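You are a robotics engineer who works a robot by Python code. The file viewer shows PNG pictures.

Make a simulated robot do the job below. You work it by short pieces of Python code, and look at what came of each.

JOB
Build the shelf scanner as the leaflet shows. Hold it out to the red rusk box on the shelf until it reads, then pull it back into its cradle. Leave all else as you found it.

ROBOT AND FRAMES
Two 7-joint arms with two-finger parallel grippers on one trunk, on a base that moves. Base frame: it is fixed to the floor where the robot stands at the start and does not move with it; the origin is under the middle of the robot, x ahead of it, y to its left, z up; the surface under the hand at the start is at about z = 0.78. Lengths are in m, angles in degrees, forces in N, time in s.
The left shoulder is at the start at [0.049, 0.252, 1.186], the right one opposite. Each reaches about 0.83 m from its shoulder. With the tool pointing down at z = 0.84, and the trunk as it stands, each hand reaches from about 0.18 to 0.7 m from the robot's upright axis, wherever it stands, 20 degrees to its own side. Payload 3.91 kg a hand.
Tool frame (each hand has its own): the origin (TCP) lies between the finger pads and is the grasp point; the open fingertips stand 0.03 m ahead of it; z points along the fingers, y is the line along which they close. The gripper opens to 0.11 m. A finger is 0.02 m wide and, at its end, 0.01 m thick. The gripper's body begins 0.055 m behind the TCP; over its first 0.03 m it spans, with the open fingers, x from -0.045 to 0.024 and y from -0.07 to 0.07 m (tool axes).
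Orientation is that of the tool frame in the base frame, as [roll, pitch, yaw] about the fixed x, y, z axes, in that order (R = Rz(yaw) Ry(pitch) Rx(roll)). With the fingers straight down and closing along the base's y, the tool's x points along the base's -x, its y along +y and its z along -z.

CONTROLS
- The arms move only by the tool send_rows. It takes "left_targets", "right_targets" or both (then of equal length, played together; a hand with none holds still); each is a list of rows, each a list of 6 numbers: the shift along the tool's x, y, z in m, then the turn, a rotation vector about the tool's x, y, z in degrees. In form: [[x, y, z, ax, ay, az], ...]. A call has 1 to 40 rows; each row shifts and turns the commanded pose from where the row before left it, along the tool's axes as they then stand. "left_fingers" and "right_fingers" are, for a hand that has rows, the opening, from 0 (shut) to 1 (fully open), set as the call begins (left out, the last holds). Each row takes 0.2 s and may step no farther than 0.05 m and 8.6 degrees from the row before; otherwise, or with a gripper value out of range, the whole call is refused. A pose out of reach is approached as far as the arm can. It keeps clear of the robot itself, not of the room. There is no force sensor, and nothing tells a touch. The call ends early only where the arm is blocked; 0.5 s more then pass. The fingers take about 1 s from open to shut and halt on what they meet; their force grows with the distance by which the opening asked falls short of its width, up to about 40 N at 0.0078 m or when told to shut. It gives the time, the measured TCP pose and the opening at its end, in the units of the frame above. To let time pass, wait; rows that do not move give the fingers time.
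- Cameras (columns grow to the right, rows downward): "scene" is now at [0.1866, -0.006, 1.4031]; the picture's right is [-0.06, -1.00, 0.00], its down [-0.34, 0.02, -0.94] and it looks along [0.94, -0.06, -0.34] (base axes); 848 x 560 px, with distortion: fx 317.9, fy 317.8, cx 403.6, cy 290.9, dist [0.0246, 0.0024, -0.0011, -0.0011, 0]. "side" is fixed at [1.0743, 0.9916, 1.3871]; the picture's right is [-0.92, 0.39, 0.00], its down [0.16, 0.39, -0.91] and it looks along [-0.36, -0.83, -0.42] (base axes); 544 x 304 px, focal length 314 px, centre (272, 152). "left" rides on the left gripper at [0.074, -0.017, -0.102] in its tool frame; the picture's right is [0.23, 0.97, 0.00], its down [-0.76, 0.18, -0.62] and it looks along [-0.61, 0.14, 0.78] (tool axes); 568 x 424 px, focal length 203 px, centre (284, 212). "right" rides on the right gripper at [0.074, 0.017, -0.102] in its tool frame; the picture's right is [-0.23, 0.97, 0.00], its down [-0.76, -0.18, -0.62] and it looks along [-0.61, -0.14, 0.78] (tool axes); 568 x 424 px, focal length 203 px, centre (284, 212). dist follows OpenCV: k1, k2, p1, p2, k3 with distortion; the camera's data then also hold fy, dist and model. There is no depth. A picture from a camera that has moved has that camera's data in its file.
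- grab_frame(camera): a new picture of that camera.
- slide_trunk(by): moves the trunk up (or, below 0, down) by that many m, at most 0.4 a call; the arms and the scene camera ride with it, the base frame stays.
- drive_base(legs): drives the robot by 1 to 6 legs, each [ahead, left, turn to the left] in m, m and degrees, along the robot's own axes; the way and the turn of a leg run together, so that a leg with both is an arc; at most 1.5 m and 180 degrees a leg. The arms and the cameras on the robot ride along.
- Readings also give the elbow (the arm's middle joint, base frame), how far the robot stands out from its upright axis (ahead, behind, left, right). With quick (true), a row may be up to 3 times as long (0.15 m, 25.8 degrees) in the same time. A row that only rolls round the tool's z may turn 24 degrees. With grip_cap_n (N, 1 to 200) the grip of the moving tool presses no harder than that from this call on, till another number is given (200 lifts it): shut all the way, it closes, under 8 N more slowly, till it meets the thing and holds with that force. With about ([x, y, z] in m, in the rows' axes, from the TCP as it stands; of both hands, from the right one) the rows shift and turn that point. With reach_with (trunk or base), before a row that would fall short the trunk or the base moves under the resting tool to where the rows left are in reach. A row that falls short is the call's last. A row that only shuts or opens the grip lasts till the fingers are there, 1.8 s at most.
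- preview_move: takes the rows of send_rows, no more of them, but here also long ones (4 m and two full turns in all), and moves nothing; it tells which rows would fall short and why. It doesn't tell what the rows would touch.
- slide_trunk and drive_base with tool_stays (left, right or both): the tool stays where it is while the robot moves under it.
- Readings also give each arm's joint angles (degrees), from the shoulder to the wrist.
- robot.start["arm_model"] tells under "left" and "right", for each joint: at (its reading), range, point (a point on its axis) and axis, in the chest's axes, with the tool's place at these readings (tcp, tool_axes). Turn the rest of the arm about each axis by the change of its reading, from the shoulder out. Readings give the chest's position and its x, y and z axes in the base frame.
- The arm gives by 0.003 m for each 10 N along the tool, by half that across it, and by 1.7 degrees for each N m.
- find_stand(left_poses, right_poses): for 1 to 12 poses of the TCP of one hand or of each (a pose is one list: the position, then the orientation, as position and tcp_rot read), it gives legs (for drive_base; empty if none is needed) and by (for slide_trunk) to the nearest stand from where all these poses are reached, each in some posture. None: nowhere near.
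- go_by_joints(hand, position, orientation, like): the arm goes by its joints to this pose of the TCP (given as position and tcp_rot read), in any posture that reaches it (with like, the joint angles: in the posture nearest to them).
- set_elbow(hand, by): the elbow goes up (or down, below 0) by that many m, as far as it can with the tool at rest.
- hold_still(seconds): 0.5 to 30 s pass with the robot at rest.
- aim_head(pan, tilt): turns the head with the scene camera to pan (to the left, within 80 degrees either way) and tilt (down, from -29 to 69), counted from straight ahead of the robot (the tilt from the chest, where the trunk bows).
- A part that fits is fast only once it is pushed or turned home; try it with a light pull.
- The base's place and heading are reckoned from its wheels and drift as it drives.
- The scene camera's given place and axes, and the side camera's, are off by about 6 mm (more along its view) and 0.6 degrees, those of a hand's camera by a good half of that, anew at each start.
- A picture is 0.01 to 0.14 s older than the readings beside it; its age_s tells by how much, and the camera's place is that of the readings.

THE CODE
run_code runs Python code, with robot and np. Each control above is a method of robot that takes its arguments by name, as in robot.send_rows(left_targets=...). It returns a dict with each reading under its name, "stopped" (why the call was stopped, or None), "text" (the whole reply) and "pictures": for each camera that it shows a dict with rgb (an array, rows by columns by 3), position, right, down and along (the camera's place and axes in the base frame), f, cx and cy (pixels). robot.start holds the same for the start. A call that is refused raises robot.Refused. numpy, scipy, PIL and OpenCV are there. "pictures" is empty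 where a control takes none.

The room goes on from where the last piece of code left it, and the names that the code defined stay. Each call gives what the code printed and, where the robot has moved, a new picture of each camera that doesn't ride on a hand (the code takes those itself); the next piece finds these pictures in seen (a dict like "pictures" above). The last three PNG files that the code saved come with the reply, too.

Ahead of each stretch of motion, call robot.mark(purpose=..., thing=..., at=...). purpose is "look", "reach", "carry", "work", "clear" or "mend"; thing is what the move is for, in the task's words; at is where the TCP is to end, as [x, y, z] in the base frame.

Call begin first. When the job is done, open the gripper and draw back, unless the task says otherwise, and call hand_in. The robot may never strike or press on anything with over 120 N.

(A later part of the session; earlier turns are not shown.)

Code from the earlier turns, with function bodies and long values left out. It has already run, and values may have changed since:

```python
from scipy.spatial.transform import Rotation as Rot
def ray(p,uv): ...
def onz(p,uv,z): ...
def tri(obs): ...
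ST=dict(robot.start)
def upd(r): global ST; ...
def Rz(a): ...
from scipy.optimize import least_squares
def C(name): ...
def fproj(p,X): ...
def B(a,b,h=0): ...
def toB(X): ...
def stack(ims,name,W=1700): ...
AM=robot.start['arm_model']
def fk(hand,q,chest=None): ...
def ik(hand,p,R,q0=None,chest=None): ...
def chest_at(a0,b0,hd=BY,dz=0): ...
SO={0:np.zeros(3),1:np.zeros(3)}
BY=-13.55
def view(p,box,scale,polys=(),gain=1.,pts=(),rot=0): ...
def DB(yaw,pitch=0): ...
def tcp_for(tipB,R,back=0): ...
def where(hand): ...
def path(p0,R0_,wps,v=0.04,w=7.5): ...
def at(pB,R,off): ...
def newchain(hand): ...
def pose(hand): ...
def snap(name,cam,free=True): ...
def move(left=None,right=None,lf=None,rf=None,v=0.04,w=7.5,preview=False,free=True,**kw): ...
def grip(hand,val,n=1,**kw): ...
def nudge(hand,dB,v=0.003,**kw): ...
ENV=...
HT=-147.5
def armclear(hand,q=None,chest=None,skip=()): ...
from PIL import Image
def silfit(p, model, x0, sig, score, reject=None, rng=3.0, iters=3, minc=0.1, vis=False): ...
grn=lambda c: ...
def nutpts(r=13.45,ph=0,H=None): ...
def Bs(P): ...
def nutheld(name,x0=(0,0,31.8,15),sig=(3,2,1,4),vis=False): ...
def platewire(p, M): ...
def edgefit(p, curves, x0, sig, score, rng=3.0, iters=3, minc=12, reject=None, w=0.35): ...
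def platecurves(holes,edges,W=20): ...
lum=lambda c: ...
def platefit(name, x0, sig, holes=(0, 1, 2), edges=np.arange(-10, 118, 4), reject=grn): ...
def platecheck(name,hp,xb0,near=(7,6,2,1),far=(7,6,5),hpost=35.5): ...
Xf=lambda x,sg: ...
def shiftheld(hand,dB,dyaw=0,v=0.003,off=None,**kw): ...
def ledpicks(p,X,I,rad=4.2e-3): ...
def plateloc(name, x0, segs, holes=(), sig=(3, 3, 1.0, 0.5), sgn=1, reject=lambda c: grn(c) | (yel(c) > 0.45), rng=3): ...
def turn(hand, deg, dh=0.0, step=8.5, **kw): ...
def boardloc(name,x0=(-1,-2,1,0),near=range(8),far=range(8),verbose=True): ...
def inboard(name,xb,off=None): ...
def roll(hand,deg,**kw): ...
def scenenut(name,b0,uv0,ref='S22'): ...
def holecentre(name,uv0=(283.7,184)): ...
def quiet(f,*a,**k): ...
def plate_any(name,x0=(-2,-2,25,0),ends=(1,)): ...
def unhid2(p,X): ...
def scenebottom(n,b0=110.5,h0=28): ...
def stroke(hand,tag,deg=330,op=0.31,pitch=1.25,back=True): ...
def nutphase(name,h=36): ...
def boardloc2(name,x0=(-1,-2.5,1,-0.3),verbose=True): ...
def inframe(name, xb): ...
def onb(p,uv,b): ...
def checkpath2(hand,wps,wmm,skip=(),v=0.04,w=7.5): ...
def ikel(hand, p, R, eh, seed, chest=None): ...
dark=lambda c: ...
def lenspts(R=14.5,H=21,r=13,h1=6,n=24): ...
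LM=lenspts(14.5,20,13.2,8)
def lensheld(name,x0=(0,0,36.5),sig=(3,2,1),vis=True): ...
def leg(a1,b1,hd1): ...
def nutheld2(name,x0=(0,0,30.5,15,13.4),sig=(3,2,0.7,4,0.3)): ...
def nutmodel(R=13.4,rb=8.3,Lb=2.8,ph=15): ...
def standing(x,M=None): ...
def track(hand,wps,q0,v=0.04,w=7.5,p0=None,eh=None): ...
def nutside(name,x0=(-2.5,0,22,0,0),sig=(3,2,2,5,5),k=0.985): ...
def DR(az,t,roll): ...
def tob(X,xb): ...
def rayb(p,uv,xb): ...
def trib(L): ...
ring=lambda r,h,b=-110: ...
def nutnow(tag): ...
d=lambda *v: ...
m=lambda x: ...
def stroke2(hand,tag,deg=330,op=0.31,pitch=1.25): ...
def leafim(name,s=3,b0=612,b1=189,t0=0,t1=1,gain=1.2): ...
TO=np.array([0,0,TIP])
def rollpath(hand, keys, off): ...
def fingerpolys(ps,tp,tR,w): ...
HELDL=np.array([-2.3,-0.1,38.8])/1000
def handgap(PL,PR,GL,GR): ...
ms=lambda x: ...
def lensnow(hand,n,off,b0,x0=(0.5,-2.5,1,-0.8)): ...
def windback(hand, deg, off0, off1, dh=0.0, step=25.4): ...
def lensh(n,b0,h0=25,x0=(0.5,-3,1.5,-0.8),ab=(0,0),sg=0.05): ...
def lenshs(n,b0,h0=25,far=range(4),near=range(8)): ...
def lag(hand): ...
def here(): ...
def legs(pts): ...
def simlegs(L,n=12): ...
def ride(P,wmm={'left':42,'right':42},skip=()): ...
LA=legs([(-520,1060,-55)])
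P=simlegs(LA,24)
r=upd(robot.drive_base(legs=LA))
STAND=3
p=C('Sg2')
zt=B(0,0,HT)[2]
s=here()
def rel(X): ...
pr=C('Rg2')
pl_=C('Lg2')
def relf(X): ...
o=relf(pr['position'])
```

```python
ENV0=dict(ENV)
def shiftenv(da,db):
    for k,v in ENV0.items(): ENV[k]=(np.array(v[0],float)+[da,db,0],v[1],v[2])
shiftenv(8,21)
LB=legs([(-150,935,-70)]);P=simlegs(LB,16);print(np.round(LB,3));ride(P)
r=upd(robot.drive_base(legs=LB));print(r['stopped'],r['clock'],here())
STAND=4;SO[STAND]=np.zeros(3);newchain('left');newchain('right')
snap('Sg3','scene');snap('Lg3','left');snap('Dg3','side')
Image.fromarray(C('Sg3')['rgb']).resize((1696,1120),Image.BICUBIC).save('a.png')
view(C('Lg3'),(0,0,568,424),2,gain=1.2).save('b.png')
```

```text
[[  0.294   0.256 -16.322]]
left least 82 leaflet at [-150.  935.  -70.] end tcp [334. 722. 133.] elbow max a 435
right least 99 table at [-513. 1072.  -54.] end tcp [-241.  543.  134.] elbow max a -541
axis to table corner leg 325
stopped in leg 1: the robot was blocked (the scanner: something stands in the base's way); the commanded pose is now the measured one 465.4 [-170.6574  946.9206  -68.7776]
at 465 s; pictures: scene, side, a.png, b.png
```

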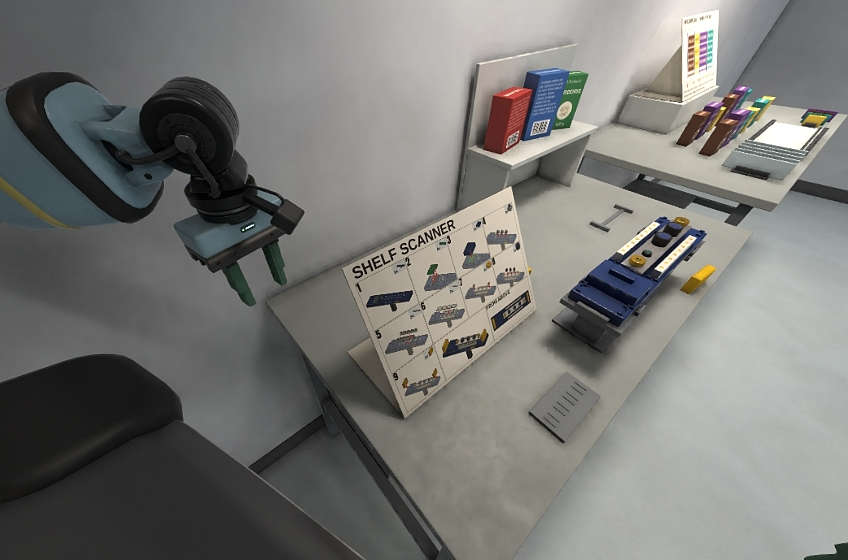

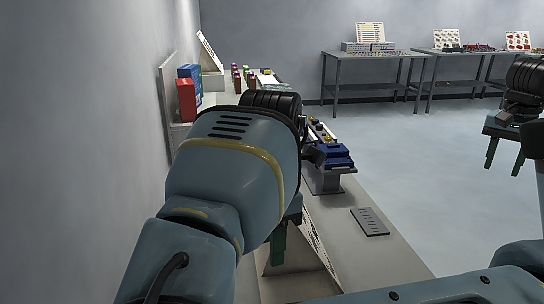

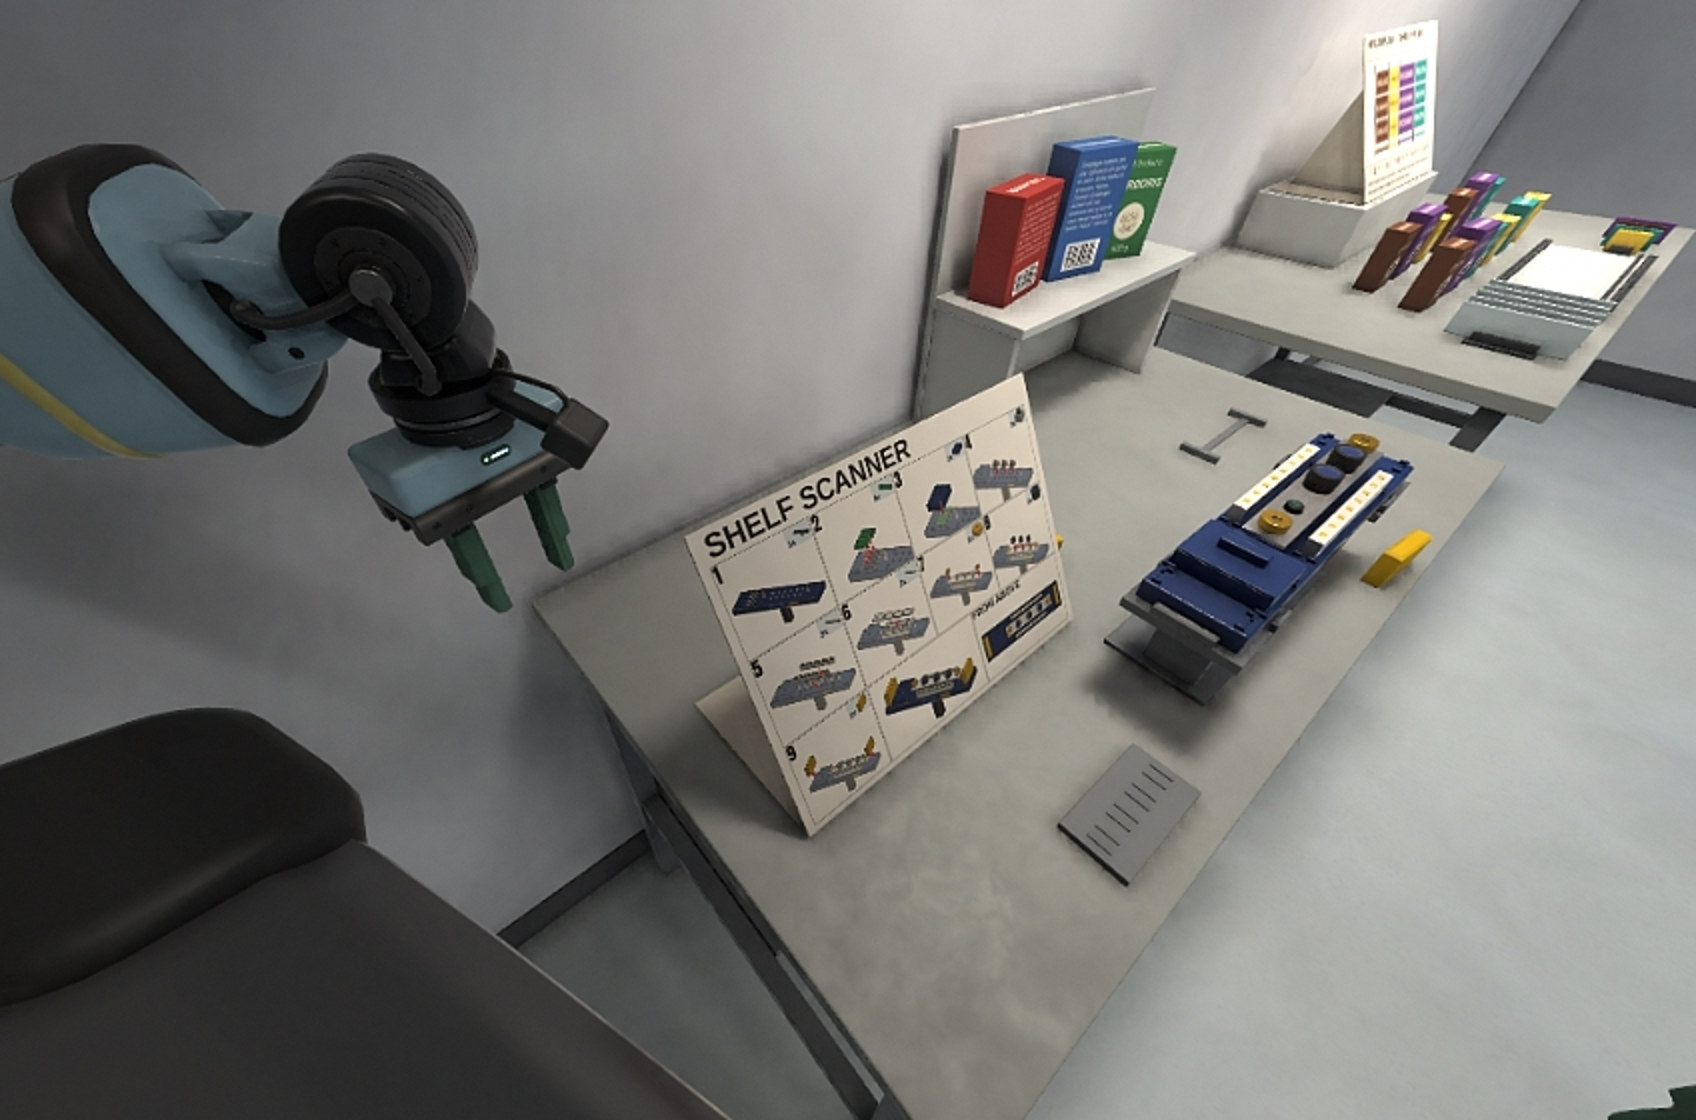

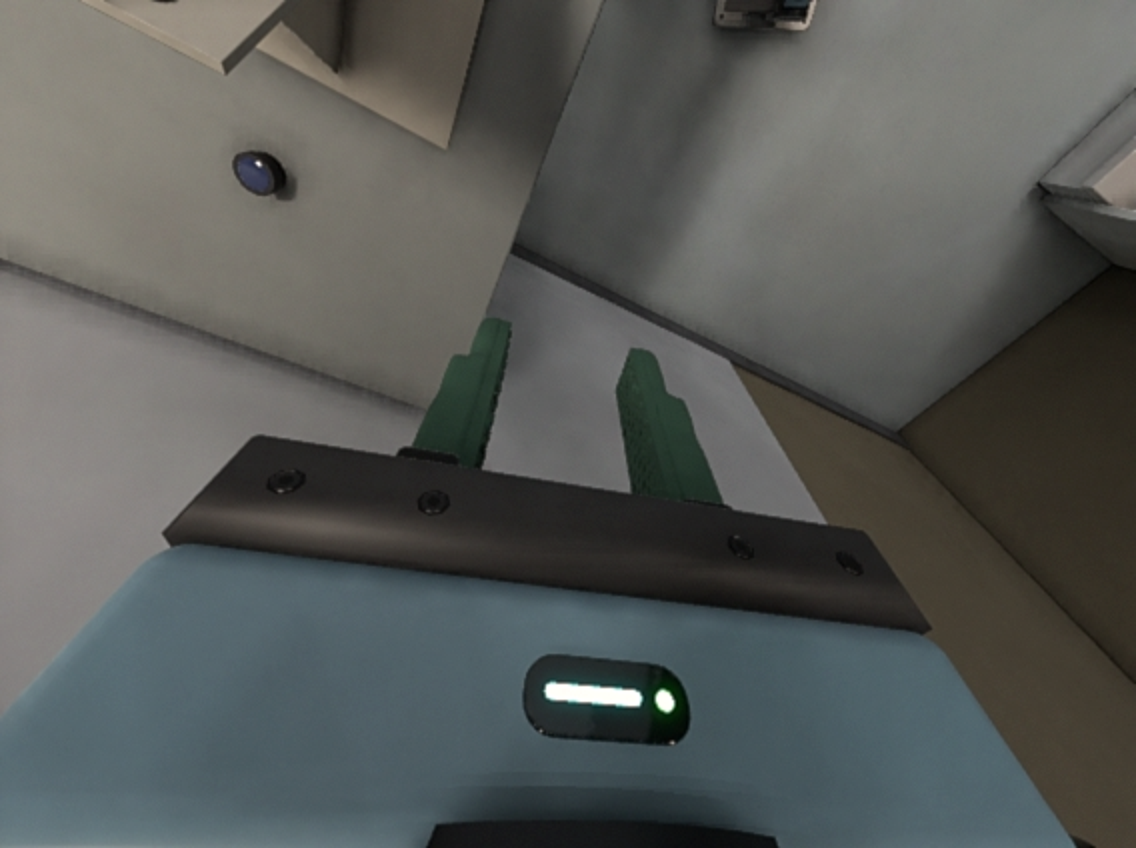

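```python
p=C('Lg3');zt=B(0,0,HT)[2]
g=toB(onz(p,(129.5,86.5),B(0,0,HT+14)[2]))
x3=silfit(p,lambda x:Bs(LM+x),(g[0],g[1],HT),(30,30,0.05),dark,None,minc=0.25,rng=3,iters=4)
print('leaflet base corner',np.round(toB(onz(p,(223,74),zt))),'top corner',np.round(toB(onz(p,(113,36),B(0,0,115)[2]))),'table edge',np.round(toB(onz(p,(280,55),zt))),'wall',np.round(toB(onz(p,(100,166),zt))))
ps=C('Sg3')
for nm,uv,z in(('leaflet bl',(405,418),zt),('leaflet br',(536.5,313),zt),('base corner',(347.5,352),zt),('leaflet tl',(342.5,267),B(0,0,115)[2]),('leaflet tr',(511.5,186.5),B(0,0,115)[2]),('back-left corner',(266,300),zt)):
    print(nm,np.round(toB(onz(ps,uv,z))))
print('top corner tri',np.round(toB(tri([(p,(113,36)),(ps,(342.5,267))])[0])))
print(ST['left_joint angles'],where('left'),np.round(toB(ST['left_elbow'])))
```

```text
sil [ 400.56  511.22 -147.5 ] 36 rms 0.23
leaflet base corner [ 319.  635. -147.] top corner [279. 635. 115.] table edge [ 257.  704. -147.] wall [ 589.  454. -147.]
leaflet bl [ 131.  630. -147.]
leaflet br [ 130.  219. -147.]
base corner [ 321.  635. -147.]
leaflet tl [282. 632. 115.]
leaflet tr [286. 213. 115.]
back-left corner [ 582.  709. -147.]
top corner tri [278. 635. 118.]
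[114.0, 80.7, -77.7, 125.6, -81.6, 101.2, -51.2] (array([315.5, 741.3, 103.7]), array([-0.1, -0.1, 14.1])) [ 414. 1024.  260.]
at 465 s; pictures: none, as the robot has not moved
```

```python
shiftenv(20,23);print(ENV['wall'])
ENV['leafback']=(np.array([285,423,-100.]),np.array([35,212,48.]),np.eye(3))
L3=np.array([400.5,511.2])
wl=rollpath('left',[(315.5,741.3,103.7,14),(380,660,85,65),(405,570,20,120),(405,525,-55,160),(*L3,HT+40,175)],TO)
checkpath2('left',wl,42,v=0.03,w=8.4)
r=move(left=wl+[(at((*L3,HT+7),DB(175),TO),DB(175))],preview=True,v=0.03,w=8.4)
q=ST['left_joint angles']
for P_,R_ in wl+[(at((*L3,HT+7),DB(175),TO),DB(175))]:
    for eh in(260,200,160):
        q1,e=ikel('left',P_,R_,eh,q);print(eh,np.round(q1),round(e,2),armclear('left',q1))
    q=q1
```

```text
(array([652.5,  23. , 550. ]), array([  67.5, 2000. , 1450. ]), array([[1., 0., 0.],
       [0., 1., 0.],
       [0., 0., 1.]]))
least room 43.6 leafback motor row 20 of 21 [74, 76, 81, 83, 77, 70, 67, 61, 58, 58, 56, 56, 58, 62, 64, 67, 64, 62, 64, 63, 43]
23 rows: every row is in reach
260 [114.  70. -84. 103. -87.  98. -13.] 0.0 (105, 'wall', 21, array([415., 963., 260.]), array([380., 660., 304.]))
200 [ 86.  65. -48. 103. -97. 110. -13.] 0.0 (110, 'wall', 21, array([410., 949., 200.]), array([380., 660., 304.]))
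160 [  79.   62.  -37.  103. -100.  115.  -14.] 0.91 (115, 'wall', 21, array([405., 941., 178.]), array([380., 660., 303.]))
260 [115.  55. -97.  81. -87.  86.  34.] 0.0 (122, 'leaflet', 8, array([398., 878., 260.]), array([405., 570., 239.]))
200 [  96.   53.  -66.   81. -102.   98.   33.] 0.0 (109, 'leaflet', 8, array([393., 876., 200.]), array([405., 570., 239.]))
160 [  85.   49.  -47.   81. -112.  107.   31.] 0.0 (98, 'leaflet', 7, array([380., 867., 160.]), array([405., 570., 239.]))
260 [ 117.   43. -116.   66.  -77.   71.   69.] 0.0 (79, 'leaflet', 8, array([369., 816., 260.]), array([405., 525., 164.]))
200 [100.  45. -84.  66. -97.  84.  70.] 0.0 (71, 'leaflet', 7, array([373., 830., 200.]), array([405., 525., 164.]))
160 [  89.   43.  -63.   66. -110.   93.   67.] 0.0 (61, 'leaflet', 6, array([363., 831., 160.]), array([405., 525., 164.]))
260 [ 118.   33. -136.   58.  -60.   58.   78.] 0.0 (52, 'leaflet', 8, array([340., 775., 260.]), array([400., 511., 112.]))
200 [102.  40. -99.  58. -88.  73.  82.] 0.0 (49, 'leaflet', 6, array([357., 804., 200.]), array([400., 511., 112.]))
160 [  91.   39.  -75.   58. -104.   82.   81.] 0.0 (42, 'leaflet', 6, array([352., 812., 160.]), array([400., 511., 112.]))
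260 [ 117.   28. -147.   54.  -47.   52.   72.] 0.4 (37, 'leaflet', 6, array([323., 755., 252.]), array([400., 511.,  79.]))
200 [ 104.   37. -110.   54.  -80.   66.   80.] 0.0 (39, 'leaflet', 6, array([347., 790., 200.]), array([400., 511.,  79.]))
160 [ 93.  38. -85.  54. -99.  75.  80.] 0.0 (38, 'leaflet', 6, array([346., 804., 160.]), array([400., 511.,  79.]))
at 465 s; pictures: scene, side
```

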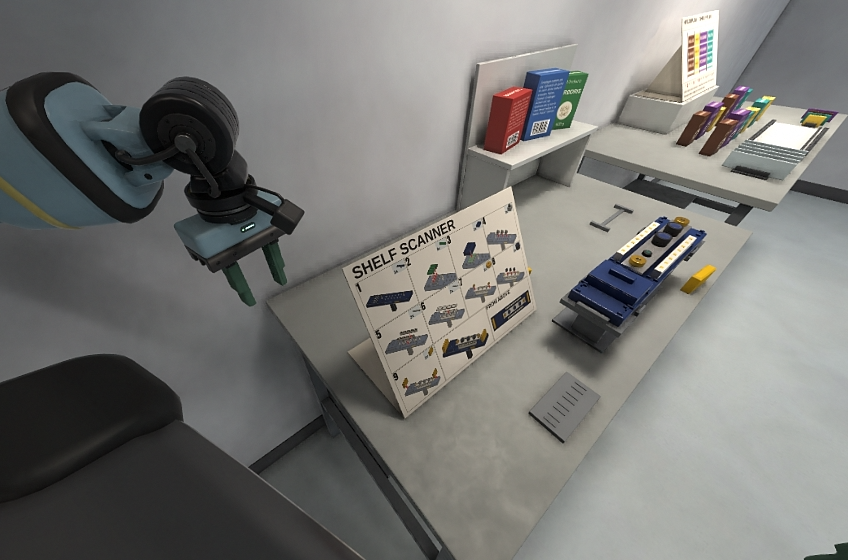

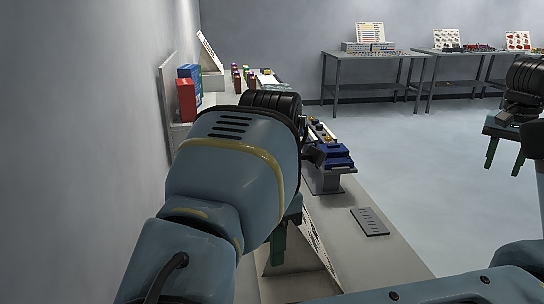

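```python
robot.mark(purpose='reach',thing='lens',at=at((*L3,HT+7),DB(175),TO).tolist())
move(left=wl,v=0.03,w=8.4)
print(armclear('left'),np.round(toB(ST['left_elbow'])))
snap('Lg4','left');p=C('Lg4')
x3,O=silfit(p,lambda x:Bs(LM+x),(*L3,HT),(6,6,3),dark,grn,minc=0.25,vis=True,iters=5)
x3b=silfit(p,lambda x:Bs(LM+x),(*x3[:2],HT),(6,6,0.05),dark,grn,minc=0.25)
uv=fproj(p,Bs(LM+x3));u,v=uv.mean(0).astype(int)
stack([view(p,(0,0,568,424),1.5),view(p,(u-35,v-35,u+35,v+35),9,polys=[uv[[*range(k,k+24),k]] for k in(0,24,48)],gain=2.2,pts=O)],'a.png')
print(toB(p['tcp'][0]+p['tcp'][1]@TO))
```

```text
t=470.1 left tip [ 399.8  511.9 -108.1] [ -0.1  -0.1 175. ] meas-cmd [-0.9  0.7 -0.6  0.3  0.2  0.1] w=42.5 q [96, 40, -84, 58, -98, 79, 82]
(44, 'leaflet', 6, array([354., 808., 174.]), array([400., 510., 110.])) [351. 807. 176.]
sil [ 402.55  510.17 -145.37] 58 rms 0.31
sil [ 401.49  510.06 -147.49] 57 rms 0.35
[ 399.7073  511.902  -108.1135]
at 470 s; pictures: scene, side, a.png
```

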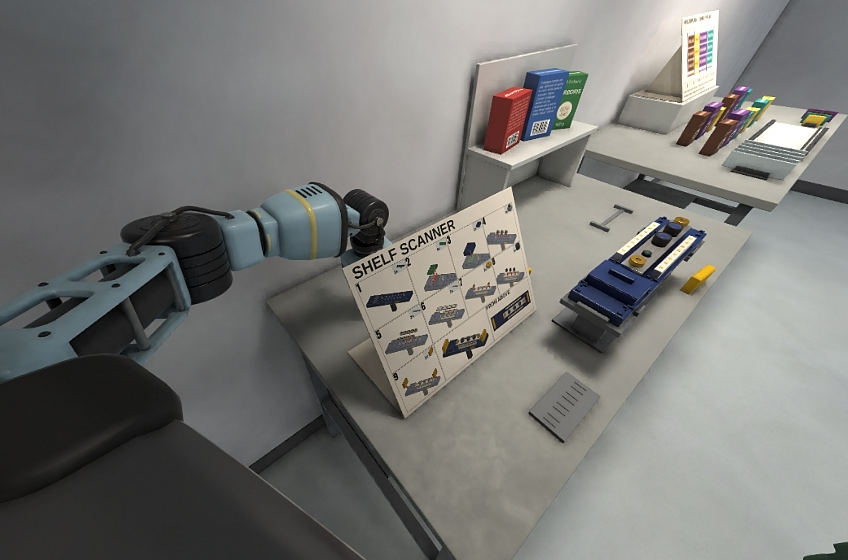

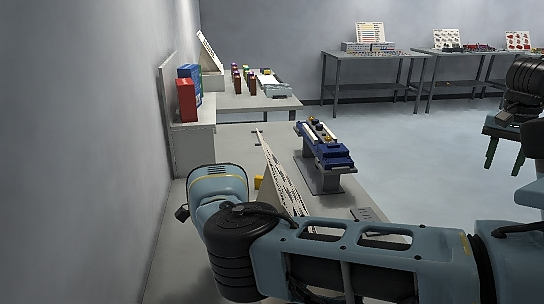

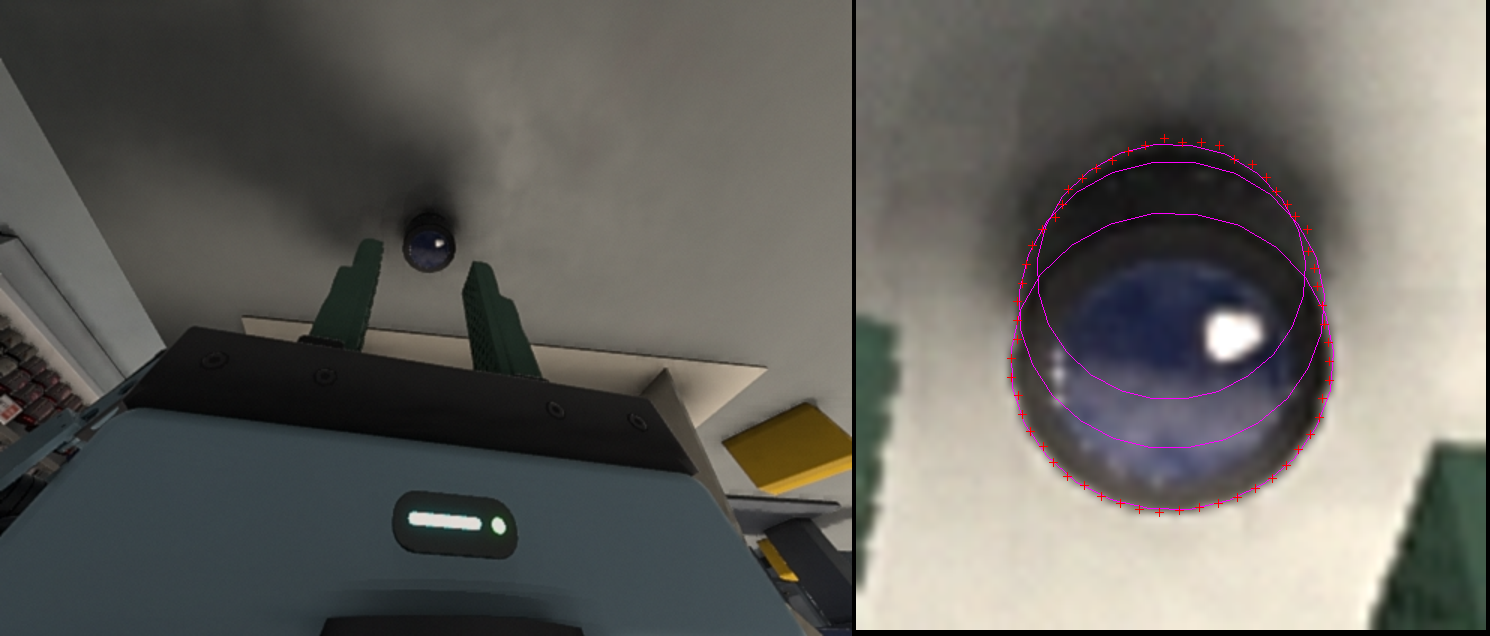

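```python
L3=np.array([401.0,510.1]);R3=DB(175)
move(left=[(at((*L3,HT+26),R3,TO),R3,0.012),(at((*L3,HT+6.5),R3,TO),R3,0.008)])
print(armclear('left'));snap('Lg5','left');lensheld('Lg5',vis=False)
grip('left',0.0);snap('Lg6','left',False);lensheld('Lg6',vis=False)
robot.mark(purpose='carry',thing='lens',at=at((0,60,25),DB(265),HELDL).tolist())
nudge('left',(2,2,25),0.013);snap('Lg7','left');xl=lensheld('Lg7')
stack([view(C(n),(245,140,325,220),7,gain=2.2) for n in('Lg5','Lg6','Lg7')],'b.png')
```

```text
t=471.4 left tip [ 401.4  510.  -140.7] [  0.    0.1 175. ] meas-cmd [ 0.6 -0.2  0.5 -0.1 -0.3  0. ] w=42.5 q [93, 37, -85, 53, -99, 76, 80]
(36, 'leaflet', 6, array([345., 801., 159.]), array([400., 508.,  78.]))
sil [ 0.72 -0.84 36.19] 49 rms 0.4
t=472.0 left grip w=28.4 meas-cmd [ 0.6  0.5  0.3 -0.  -0.2  0. ] None
sil [ 0.49 -0.54 36.01] 28 rms 0.26
t=472.9 left tip [ 403.3  512.1 -115.7] [ -0.    0.1 175. ] meas-cmd [-0.8  0.4  0.2  0.  -0.2  0. ] w=28.4 q [95, 40, -84, 57, -98, 78, 82]
sil [-0.24 -0.42 37.05] 39 rms 0.26
at 473 s; pictures: scene, side, a.png, b.png
```

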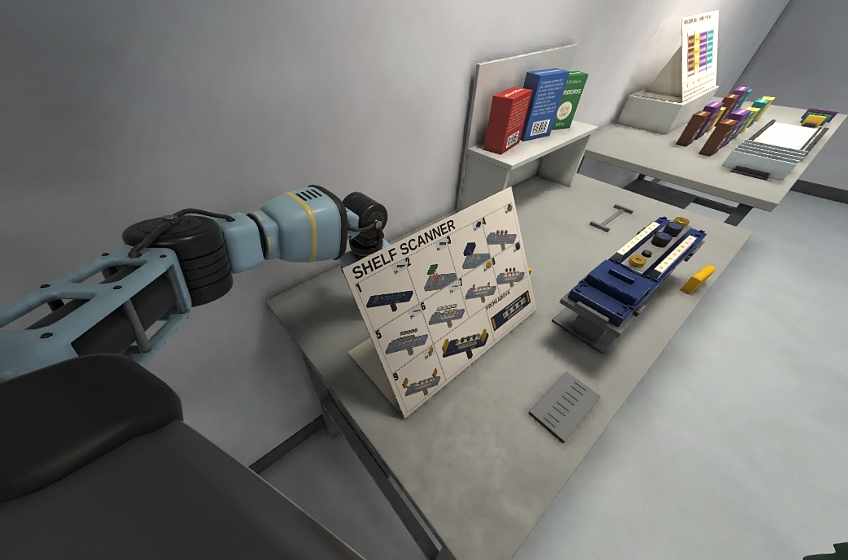

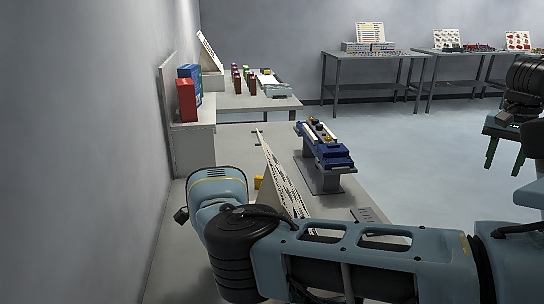

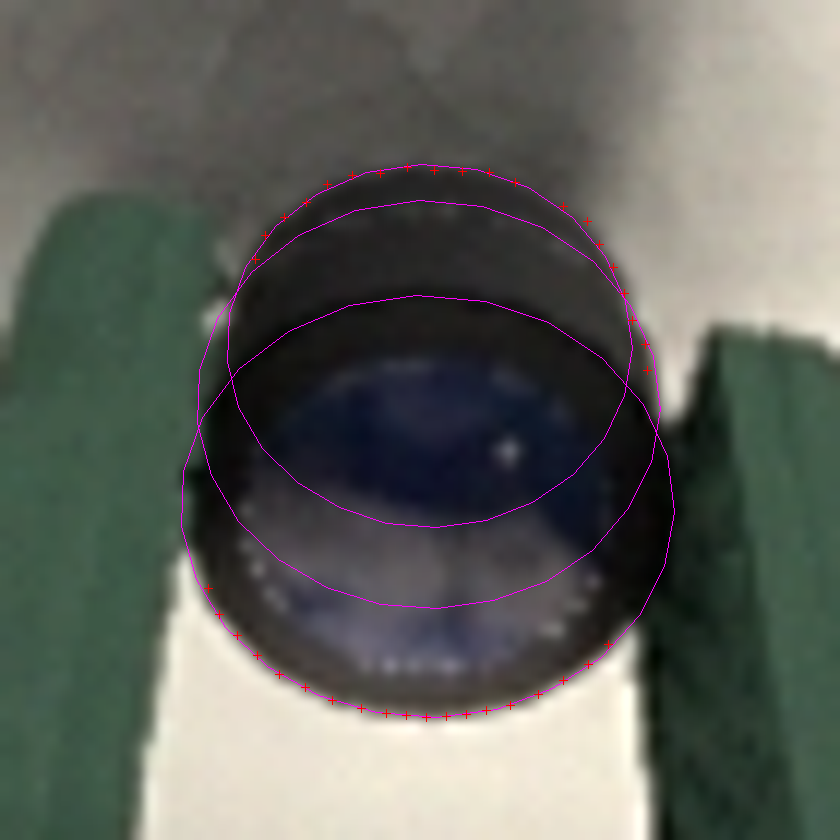

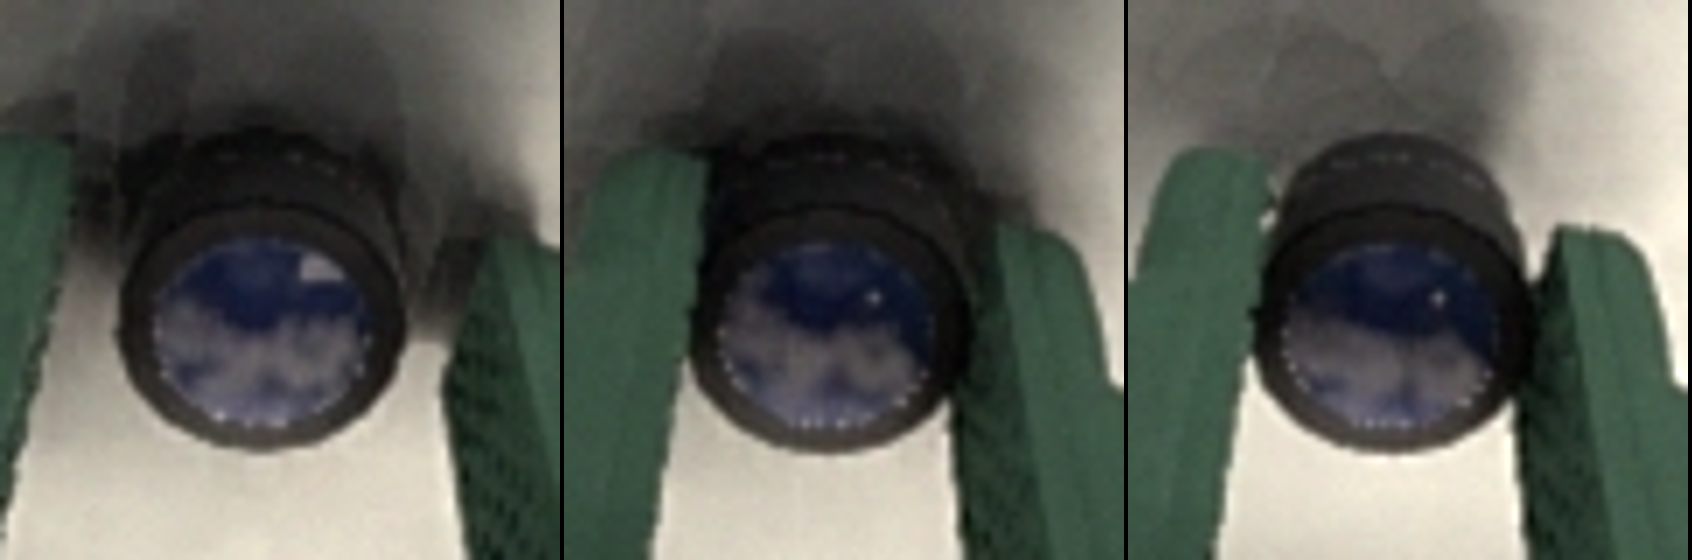

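```python
HELDL=np.array([-0.6,-0.3,37.7])/1000
p=C('Sg0');zs=B(0,0,67)[2]
view(p,(460,0,600,140),8).save('a.png')
stack([view(C('Sg2'),(560,170,760,300),8,gain=1.6)],'b.png')
for n in('Lc1','Lf1','Ld0'):pass
print(ENV0['cradleL'],ENV0['cradleR'],ENV0['pillarL'],ENV0['pillarR'],ENV0['base'],ENV0['board'],sep='\n')
```

```text
(array([  0. , 200.5, -31. ]), array([59. , 50.5,  6. ]), array([[1., 0., 0.],
       [0., 1., 0.],
       [0., 0., 1.]]))
(array([   0. , -143.5,  -24.5]), array([59. , 48.5, 12.5]), array([[1., 0., 0.],
       [0., 1., 0.],
       [0., 0., 1.]]))
(array([  0.  , 163.  , -87.75]), array([30.  , 18.  , 61.75]), array([[1., 0., 0.],
       [0., 1., 0.],
       [0., 0., 1.]]))
(array([   0. , -107.5,  -82.5]), array([28. , 22.5, 62.5]), array([[1., 0., 0.],
       [0., 1., 0.],
       [0., 0., 1.]]))
(array([   9.  ,   30.  , -146.75]), array([ 59.  , 162.  ,   2.75]), array([[1., 0., 0.],
       [0., 1., 0.],
       [0., 0., 1.]]))
(array([  0. ,  30.5, -12.5]), array([ 48. , 206.5,  13.5]), array([[1., 0., 0.],
       [0., 1., 0.],
       [0., 0., 1.]]))
at 473 s; pictures: a.png, b.png
```

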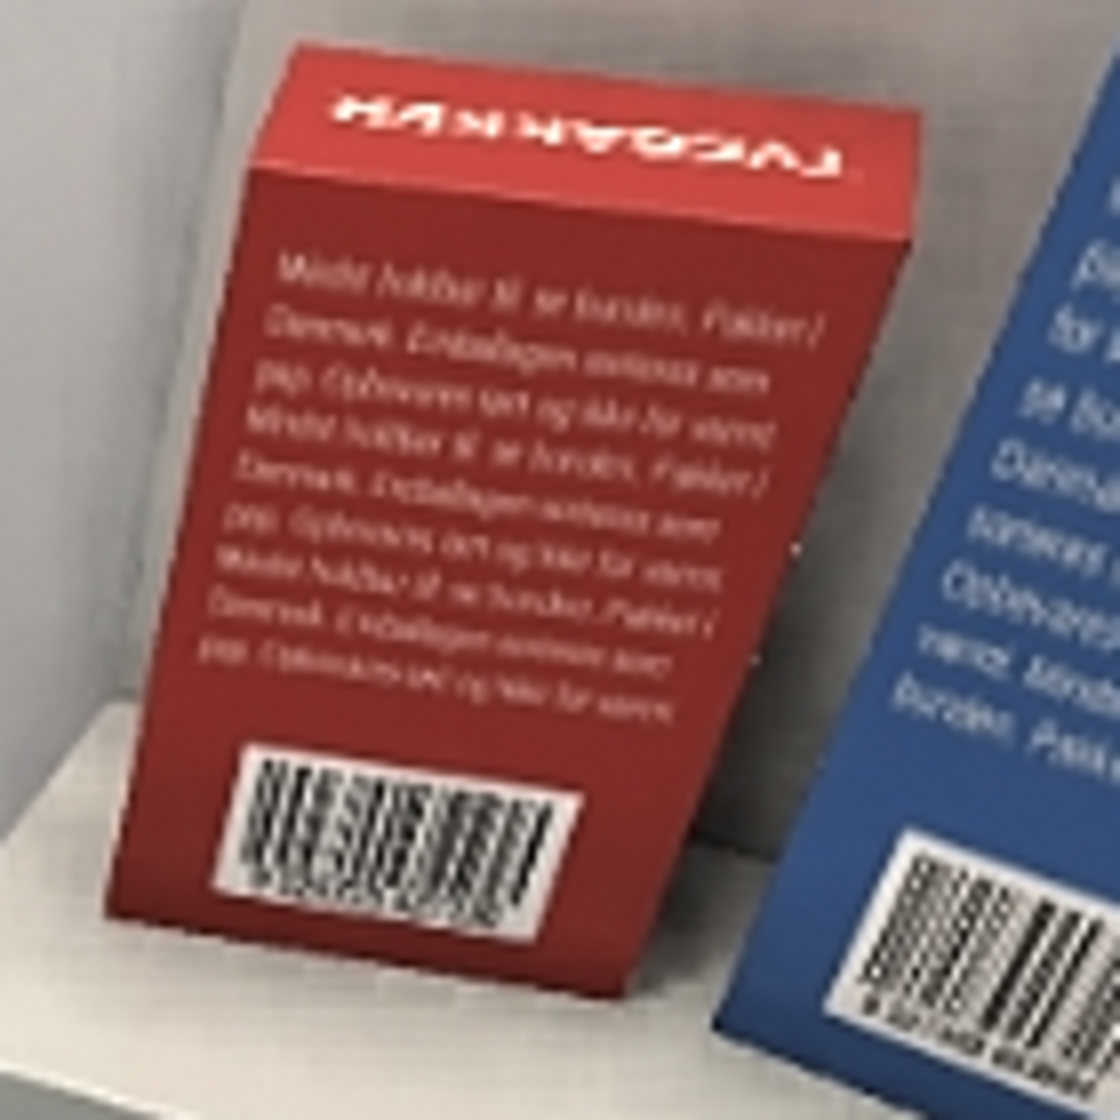

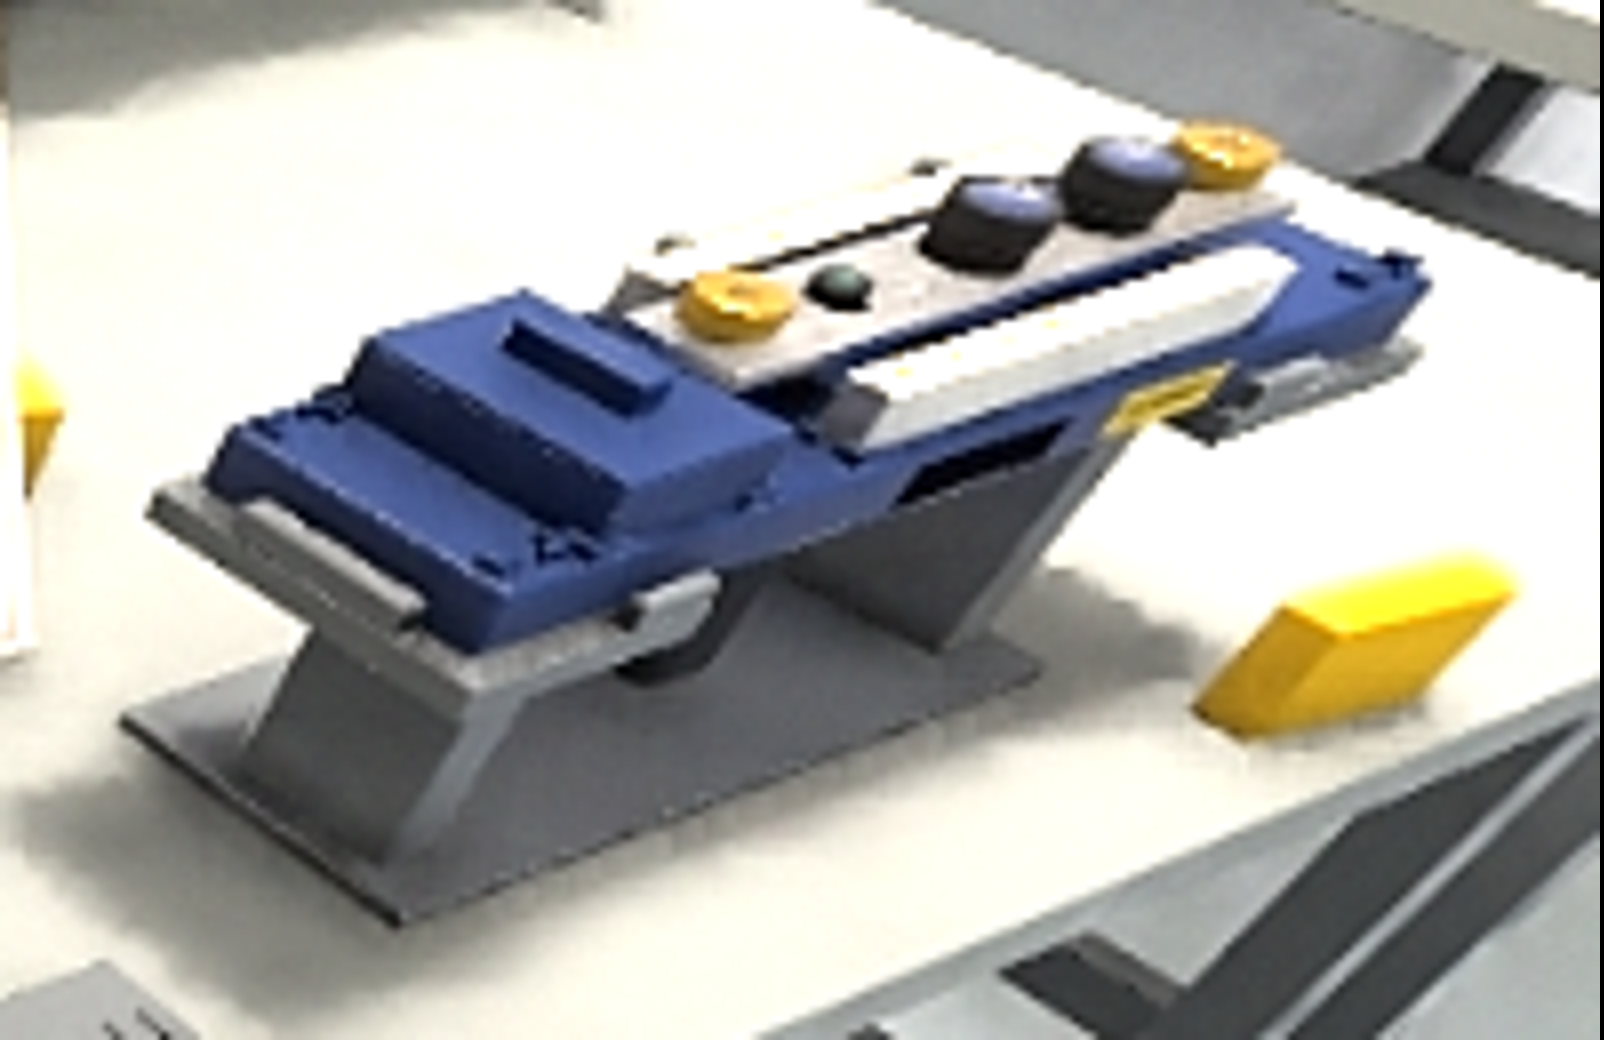

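```python
A_=toB(onz(p,(473.5,114.4),B(0,0,67)[2]));B_=toB(onz(p,(538.5,124.6),B(0,0,67)[2]));print(np.round(A_),np.round(B_))
t=(B_-A_)/np.linalg.norm(B_-A_);nrm=np.array([t[1],-t[0],0]);print('normal azimuth',np.degrees(np.arctan2(nrm[1],nrm[0])))
def onface(p,uv):
    o=toB(p['position']);v=ray(p,uv)[0]@Rz(BY);return o+v*((A_-o)@nrm)/(v@nrm)
BC=np.array([onface(p,uv) for uv in((490.8,93),(533,99.4),(526.9,118),(486.5,111))]);print(np.round(BC),np.round(BC.mean(0)))
print('top',np.round(onface(p,(491.3,20.5))),np.round(onface(p,(574,30.3))))
print('blue',np.round(toB(onz(p,(549,128.5),B(0,0,67)[2]))),np.round(toB(onz(p,(609,151.5),B(0,0,67)[2]))))
RH=DB(180,-90)
tests={'pre':(B(-90,30,-60),RH),'grasp':(B(15,30,-60),RH),'lift':(B(15,30,80),RH),'mid':(B(80,-20,110),DB(180,-45)),'scan':(B(250,-90,85),DB(190,0)),'near':(B(310,-80,85),DB(190,0)),
       'bump2':(tcp_for((235,128,HT+20),DB(160)),DB(160)),'seatL':(tcp_for((0,223,20),DB(180)),DB(180)),'lens':(tcp_for((0,60,32),DB(200)),DB(200))}
for a0,b0,hd in((-380,-150,0),(-420,-150,0),(-400,-220,10)):
    ch=chest_at(a0,b0,BY+hd,0);print(a0,b0,hd);q=[100,50,-80,110,-90,95,70]
    for k,(P_,R_) in tests.items():
        best=None
        for eh in((0,60,120) if k in('pre','grasp') else (120,200,260)):
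            q1,e=ikel('left',P_,R_,eh,q,ch);rg=np.array(AM['left']['range']);mg=np.min(np.minimum(q1-rg[:,0],rg[:,1]-q1))
            if best is None or (mg-10*e)>best[0]: best=(mg-10*e,q1,e,eh)
        print('  ',k,np.round(best[1]),round(best[2],1),best[3],np.round(toB(fk('left',best[1],ch)[2])))
```

```text
[456. -47.  67.] [ 479. -165.   67.]
normal azimuth -169.19587080100183
[[ 460.  -69.  108.]
 [ 474. -141.  107.]
 [ 474. -141.   75.]
 [ 460.  -69.   77.]] [ 467. -105.   92.]
top [456. -46. 206.] [ 478. -164.  205.]
blue [ 475. -185.   67.] [ 454. -291.   67.]
-380 -150 0
   pre [ 113.    2. -147.  135. -164.  115.  156.] 156.8 120 [  3.  98. 241.]
   grasp [ 113.    2. -147.  124. -164.  115.  155.] 110.3 120 [  3.  98. 240.]
   lift [ 135.    7. -147.  144. -164.  115.  155.] 63.8 260 [-16. 126. 367.]
   mid [ 112.   39.  -94.  135. -136.   92.   96.] 0.0 260 [-53. 288. 260.]
   scan [111.   4. -86.  47. -93.  93.  53.] 0.0 260 [  4.  96. 260.]
   near [ 109.  -12.  -42.   11. -138.   94.   30.] 19.5 260 [ -9.  12. 265.]
   bump2 [ 102.   29. -105.   58.  -86.   69.    9.] 0.0 200 [-31. 240. 200.]
   seatL [115.  79. -98. 124. -92.  86.  46.] 0.0 260 [-235.  422.  260.]
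   lens [112.  53. -92. 128. -91.  88.  95.] 0.0 260 [-106.  350.  260.]
-420 -150 0
   pre [ 113.    2. -147.  131. -164.  115.  155.] 136.3 120 [-37.  99. 242.]
   grasp [ 112.    2. -147.  120. -164.  115.  154.] 101.5 120 [-37.  97. 238.]
   lift [ 134.    7. -147.  140. -164.  115.  154.] 54.2 260 [-54. 125. 362.]
   mid [ 112.   39.  -94.  127. -136.   87.   91.] 0.0 260 [-91. 286. 260.]
   scan [ 107.  -16.  -17.   12. -164.   97.   29.] 5.7 260 [-51.   4. 263.]
   near [ 111.  -10.  -71.   11. -109.   88.   30.] 52.1 260 [-48.  16. 265.]
   bump2 [ 104.   18. -117.   35.  -70.   67.   -5.] 0.0 200 [-50. 177. 200.]
   seatL [114.  73. -96. 116. -91.  86.  43.] 0.0 260 [-244.  411.  260.]
   lens [112.  50. -92. 120. -90.  88.  90.] 0.0 260 [-134.  338.  260.]
-400 -220 10
   pre [ 45.  55. -95. 128. -74. -77. -72.] 0.0 60 [-357.  304.   60.]
   grasp [   0.  -23.    8.  117. -112.   27.  -86.] 0.5 0 [-454. -102.  -41.]
   lift [   5.  -23.    0.  139. -155.   40.  -42.] 1.8 120 [-427. -101.  -45.]
   mid [ 112.   40.  -94.  126. -136.   78.   82.] 0.0 260 [-156.  271.  260.]
   scan [ 107.  -20.  -18.   12. -164.   96.   23.] 12.3 260 [-67. -27. 264.]
   near [ 111.  -15.  -70.   11. -110.   87.   25.] 60.7 260 [-65. -18. 265.]
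   bump2 [  93.   -1.  -17.    7. -164.   78.  -27.] 13.0 200 [-72.  81. 182.]
   seatL [113.  65. -96. 105. -90.  86.  30.] 0.0 260 [-280.  351.  260.]
   lens [112.  48. -92. 115. -90.  88.  77.] 0.0 260 [-192.  302.  260.]
at 473 s; pictures: none, as the robot has not moved
```

```python
rng=np.random.default_rng(0)
def allik(hand,P_,R_,ch,n=40):
    rg=np.array(AM[hand]['range']);out=[]
    for i in range(n):
        q,e=ik(hand,P_,R_,rg[:,0]+(rg[:,1]-rg[:,0])*rng.uniform(0.1,0.9,7),ch)
        if e<0.5 and not any(np.abs(q-o).max()<8 for o in out): out.append(q)
    return out
print(AM['left']['range'])
for hand,(a0,b0,hd) in(('left',(-380,-150,0)),('left',(-450,-150,0)),('right',(-380,-50,0)),('right',(-450,100,0))):
    ch=chest_at(a0,b0,BY+hd,0);print(hand,a0,b0)
    for k in('pre','grasp'):
        for q in allik(hand,*tests[k],ch,25): print('  ',k,np.round(q),np.round(toB(fk(hand,q,ch)[2])))
```

```text
[[-66.0, 170.0], [-23.0, 147.0], [-147.0, 147.0], [2.0, 144.0], [-164.0, 164.0], [-115.0, 115.0], [-172.0, 172.0]]
left -380 -150
   pre [-13.  31. -40. 129.  83.  49.  98.] [-478.  259.    2.]
   pre [ -32.  -16.   -6.  129.  -38.   16. -158.] [-570.    7.   44.]
   pre [ -5.  38. -50. 129. -92. -59. -83.] [-435.  290.    1.]
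   pre [-33. -18.  -5. 129. 136. -17.  28.] [-567.   -3.   47.]
   grasp [ 12.  36. -48. 123. -75. -55. -89.] [-355.  278.  -26.]
   grasp [ -12.  -12.   -6.  123. -107.    1.  -87.] [-482.   29.  -31.]
   grasp [  1.  25. -34. 123. 101.  40.  87.] [-412.  227.  -42.]
   grasp [-12. -12.  -6. 123.  71.  -1.  95.] [-482.   30.  -32.]
left -450 -150
   pre [ -4.  27. -35. 126.  95.  43.  90.] [-508.  236.  -29.]
   pre [  6.  36. -48. 126. -80. -56. -87.] [-454.  282.  -19.]
   pre [-19. -16.  -5. 126. 115.  -7.  49.] [-583.    9.   -7.]
   pre [ -19.  -15.   -5.  126.  -59.    6. -135.] [-584.   15.   -8.]
   grasp [   1.  -18.   -0.  115. -133.    8.  -64.] [-482.    0.  -50.]
   grasp [ 24.  34. -49. 115. -67. -53. -90.] [-368.  269.  -30.]
   grasp [  1. -18.  -0. 115.  48.  -8. 115.] [-482.   -1.  -50.]
   grasp [ 12.  22. -32. 115. 110.  37.  82.] [-426.  210.  -58.]
right -380 -50
   pre [ -1.  -7. -60.  99.  69.  57.  86.] [-441. -233.  -50.]
   pre [ 10.  -2. -71.  99. -99. -69. -98.] [-385. -260.  -70.]
   grasp [ 26.  -3. -67.  93. -84. -68. -98.] [-294. -254.  -71.]
   grasp [ 11. -12. -52.  93.  80.  50.  83.] [-368. -211.  -62.]
right -450 100
   pre [ 13.  20. -59. 117. -84. -61. -97.] [-431. -239.  -64.]
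   pre [  2.  11. -46. 117.  89.  47.  82.] [-490. -196.  -62.]
   grasp [ 29.  18. -57. 107. -70. -59. -97.] [-340. -231.  -62.]
   grasp [ 16.   6. -40. 107. 101.  41.  77.] [-409. -170.  -76.]
at 473 s; pictures: none, as the robot has not moved
```

```python
def track(hand,wps,q0,ch,p0=None,R0=None,v=0.03,w=8):
    rg=np.array(AM[hand]['range']);q=np.array(q0,float);out=[]
    for P_,R_ in [wps[0]]+path(wps[0][0],wps[0][1],wps[1:],v,w):
        qp=q.copy()
        def res(q):
            a,b,el=fk(hand,q,ch);u=(q-rg.mean(1))/(rg[:,1]-rg[:,0])*2
            return np.r_[(a-P_)*1000,Rot.from_matrix(b.T@R_).as_rotvec()*300,(q-qp)*0.02,u**5*0.6]
        s_=least_squares(res,np.clip(q,rg[:,0]+.1,rg[:,1]-.1),bounds=(rg[:,0],rg[:,1]));q=s_.x;out.append((q.copy(),np.linalg.norm(s_.fun[:6]),toB(fk(hand,q,ch)[2])))
    return out
wps=[(B(-90,30,-60),RH),(B(15,30,-60),RH),(B(15,30,70),RH),(B(90,-20,110),DB(184,-45)),(B(263,-114,80),DB(191,0)),(B(312,-104,80),DB(191,0))]
for a0,b0,hd in((-335,-240,0),(-350,-220,0)):
    ch=chest_at(a0,b0,BY+hd,0);print(a0,b0,hd)
    for q,e,el in track('left',wps,[-10,25,-40,130,-80,-45,-88],ch)[::3]: print('  ',np.round(q),round(e,1),np.round(el))
```

```text
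-335 -240 0
   [ -25.   51.  -34.  132. -101.  -60.  -64.] 0.0 [-429.  259.   84.]
   [-12.  47. -31. 129. -88. -51. -71.] 0.0 [-394.  247.   46.]
   [ -9.  50. -28. 138. -74. -51. -83.] 0.0 [-375.  258.   50.]
   [ 16.  66. -51. 144. -64. -69. -82.] 33.0 [-281.  307.  100.]
   [ 124.   49. -139.  144.   -5.  -89.  -59.] 66.9 [-55. 252. 286.]
   [ 140.   50. -125.  144.   45.  -76.  -73.] 7.8 [-75. 253. 354.]
   [ 132.   41. -113.  119.   73.  -72.  -91.] 0.0 [-30. 210. 342.]
   [ 123.   26. -105.   84.   95.  -79. -113.] 0.0 [ 22. 133. 311.]
   [ 117.   12. -102.   48.  101.  -86. -133.] 0.0 [ 45.  51. 285.]
-350 -220 0
   [-21.  46. -35. 132. -99. -56. -69.] 0.0 [-446.  260.   61.]
   [ -9.  42. -32. 129. -86. -48. -76.] 0.0 [-407.  245.   23.]
   [ -4.  44. -30. 137. -71. -49. -89.] 0.0 [-384.  255.   23.]
   [ 15.  57. -45. 144. -60. -65. -92.] 26.6 [-303.  300.   58.]
   [ 117.   48. -128.  144.   -1.  -93.  -65.] 51.6 [-61. 265. 265.]
   [ 135.   48. -119.  142.   45.  -80.  -73.] 0.0 [-71. 260. 341.]
   [ 129.   38. -109.  115.   73.  -74.  -92.] 0.0 [-29. 213. 331.]
   [ 120.   22. -102.   78.   94.  -81. -114.] 0.0 [ 16. 129. 301.]
   [ 115.    4.  -99.   36.  100.  -88. -138.] 0.0 [ 33.  28. 276.]
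at 473 s; pictures: none, as the robot has not moved
```

```python
c0=toB(pose('left')[0]+pose('left')[1]@HELDL)
wl=rollpath('left',[(*c0,175),(408,530,-50,173),(405,590,50,168),(360,690,105,162),(245,735,110,156)],HELDL)
checkpath2('left',wl,28,v=0.035,w=8.4)
r=move(left=wl,preview=True,v=0.035,w=8.4)
if 'every row' in r['text']:
    move(left=wl,v=0.035,w=8.4);print(armclear('left'))
    snap('Lg8','left');lensheld('Lg8')
    LC=legs([(-430,940,-62),(-345,-220,0)]);P=simlegs(LC,16);print(np.round(LC,3),np.round(P[::4]));ride(P,{'left':28,'right':42})
```

```text
least room 54.9 leaflet tip row 12 of 15 [58, 74, 72, 73, 74, 75, 76, 75, 75, 73, 66, 56, 54, 61, 78]
15 rows: every row is in reach
t=476.4 left tip [245.8 734.8 118.8] [  0.  -0. 156.] meas-cmd [ 1.1  1.4  0.3  0.   0.1 -0.2] w=28.4 q [116, 73, -75, 132, -76, 102, 106]
(104, 'wall', 21, array([416., 982., 265.]), array([247., 735., 339.]))
sil [-0.59 -0.45 37.62] 37 rms 0.42
[[-0.102 -0.239  6.778]
 [ 0.704 -0.999 62.   ]] [[-171.  947.  -69.]
 [-236.  948.  -67.]
 [-300.  947.  -65.]
 [-365.  945.  -64.]
 [-430.  940.  -62.]
 [-529.  652.  -47.]
 [-548.  348.  -31.]
 [-485.   50.  -16.]
 [-345. -220.   -0.]]
left least 78 leaflet at [-171.  947.  -69.] end tcp [  3.  91. 148.] elbow max a 415
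right least 99 table at [-171.  947.  -69.] end tcp [  -7. -443.  133.] elbow max a -84
axis to table corner leg 342
at 476 s; pictures: scene, side, a.png
```

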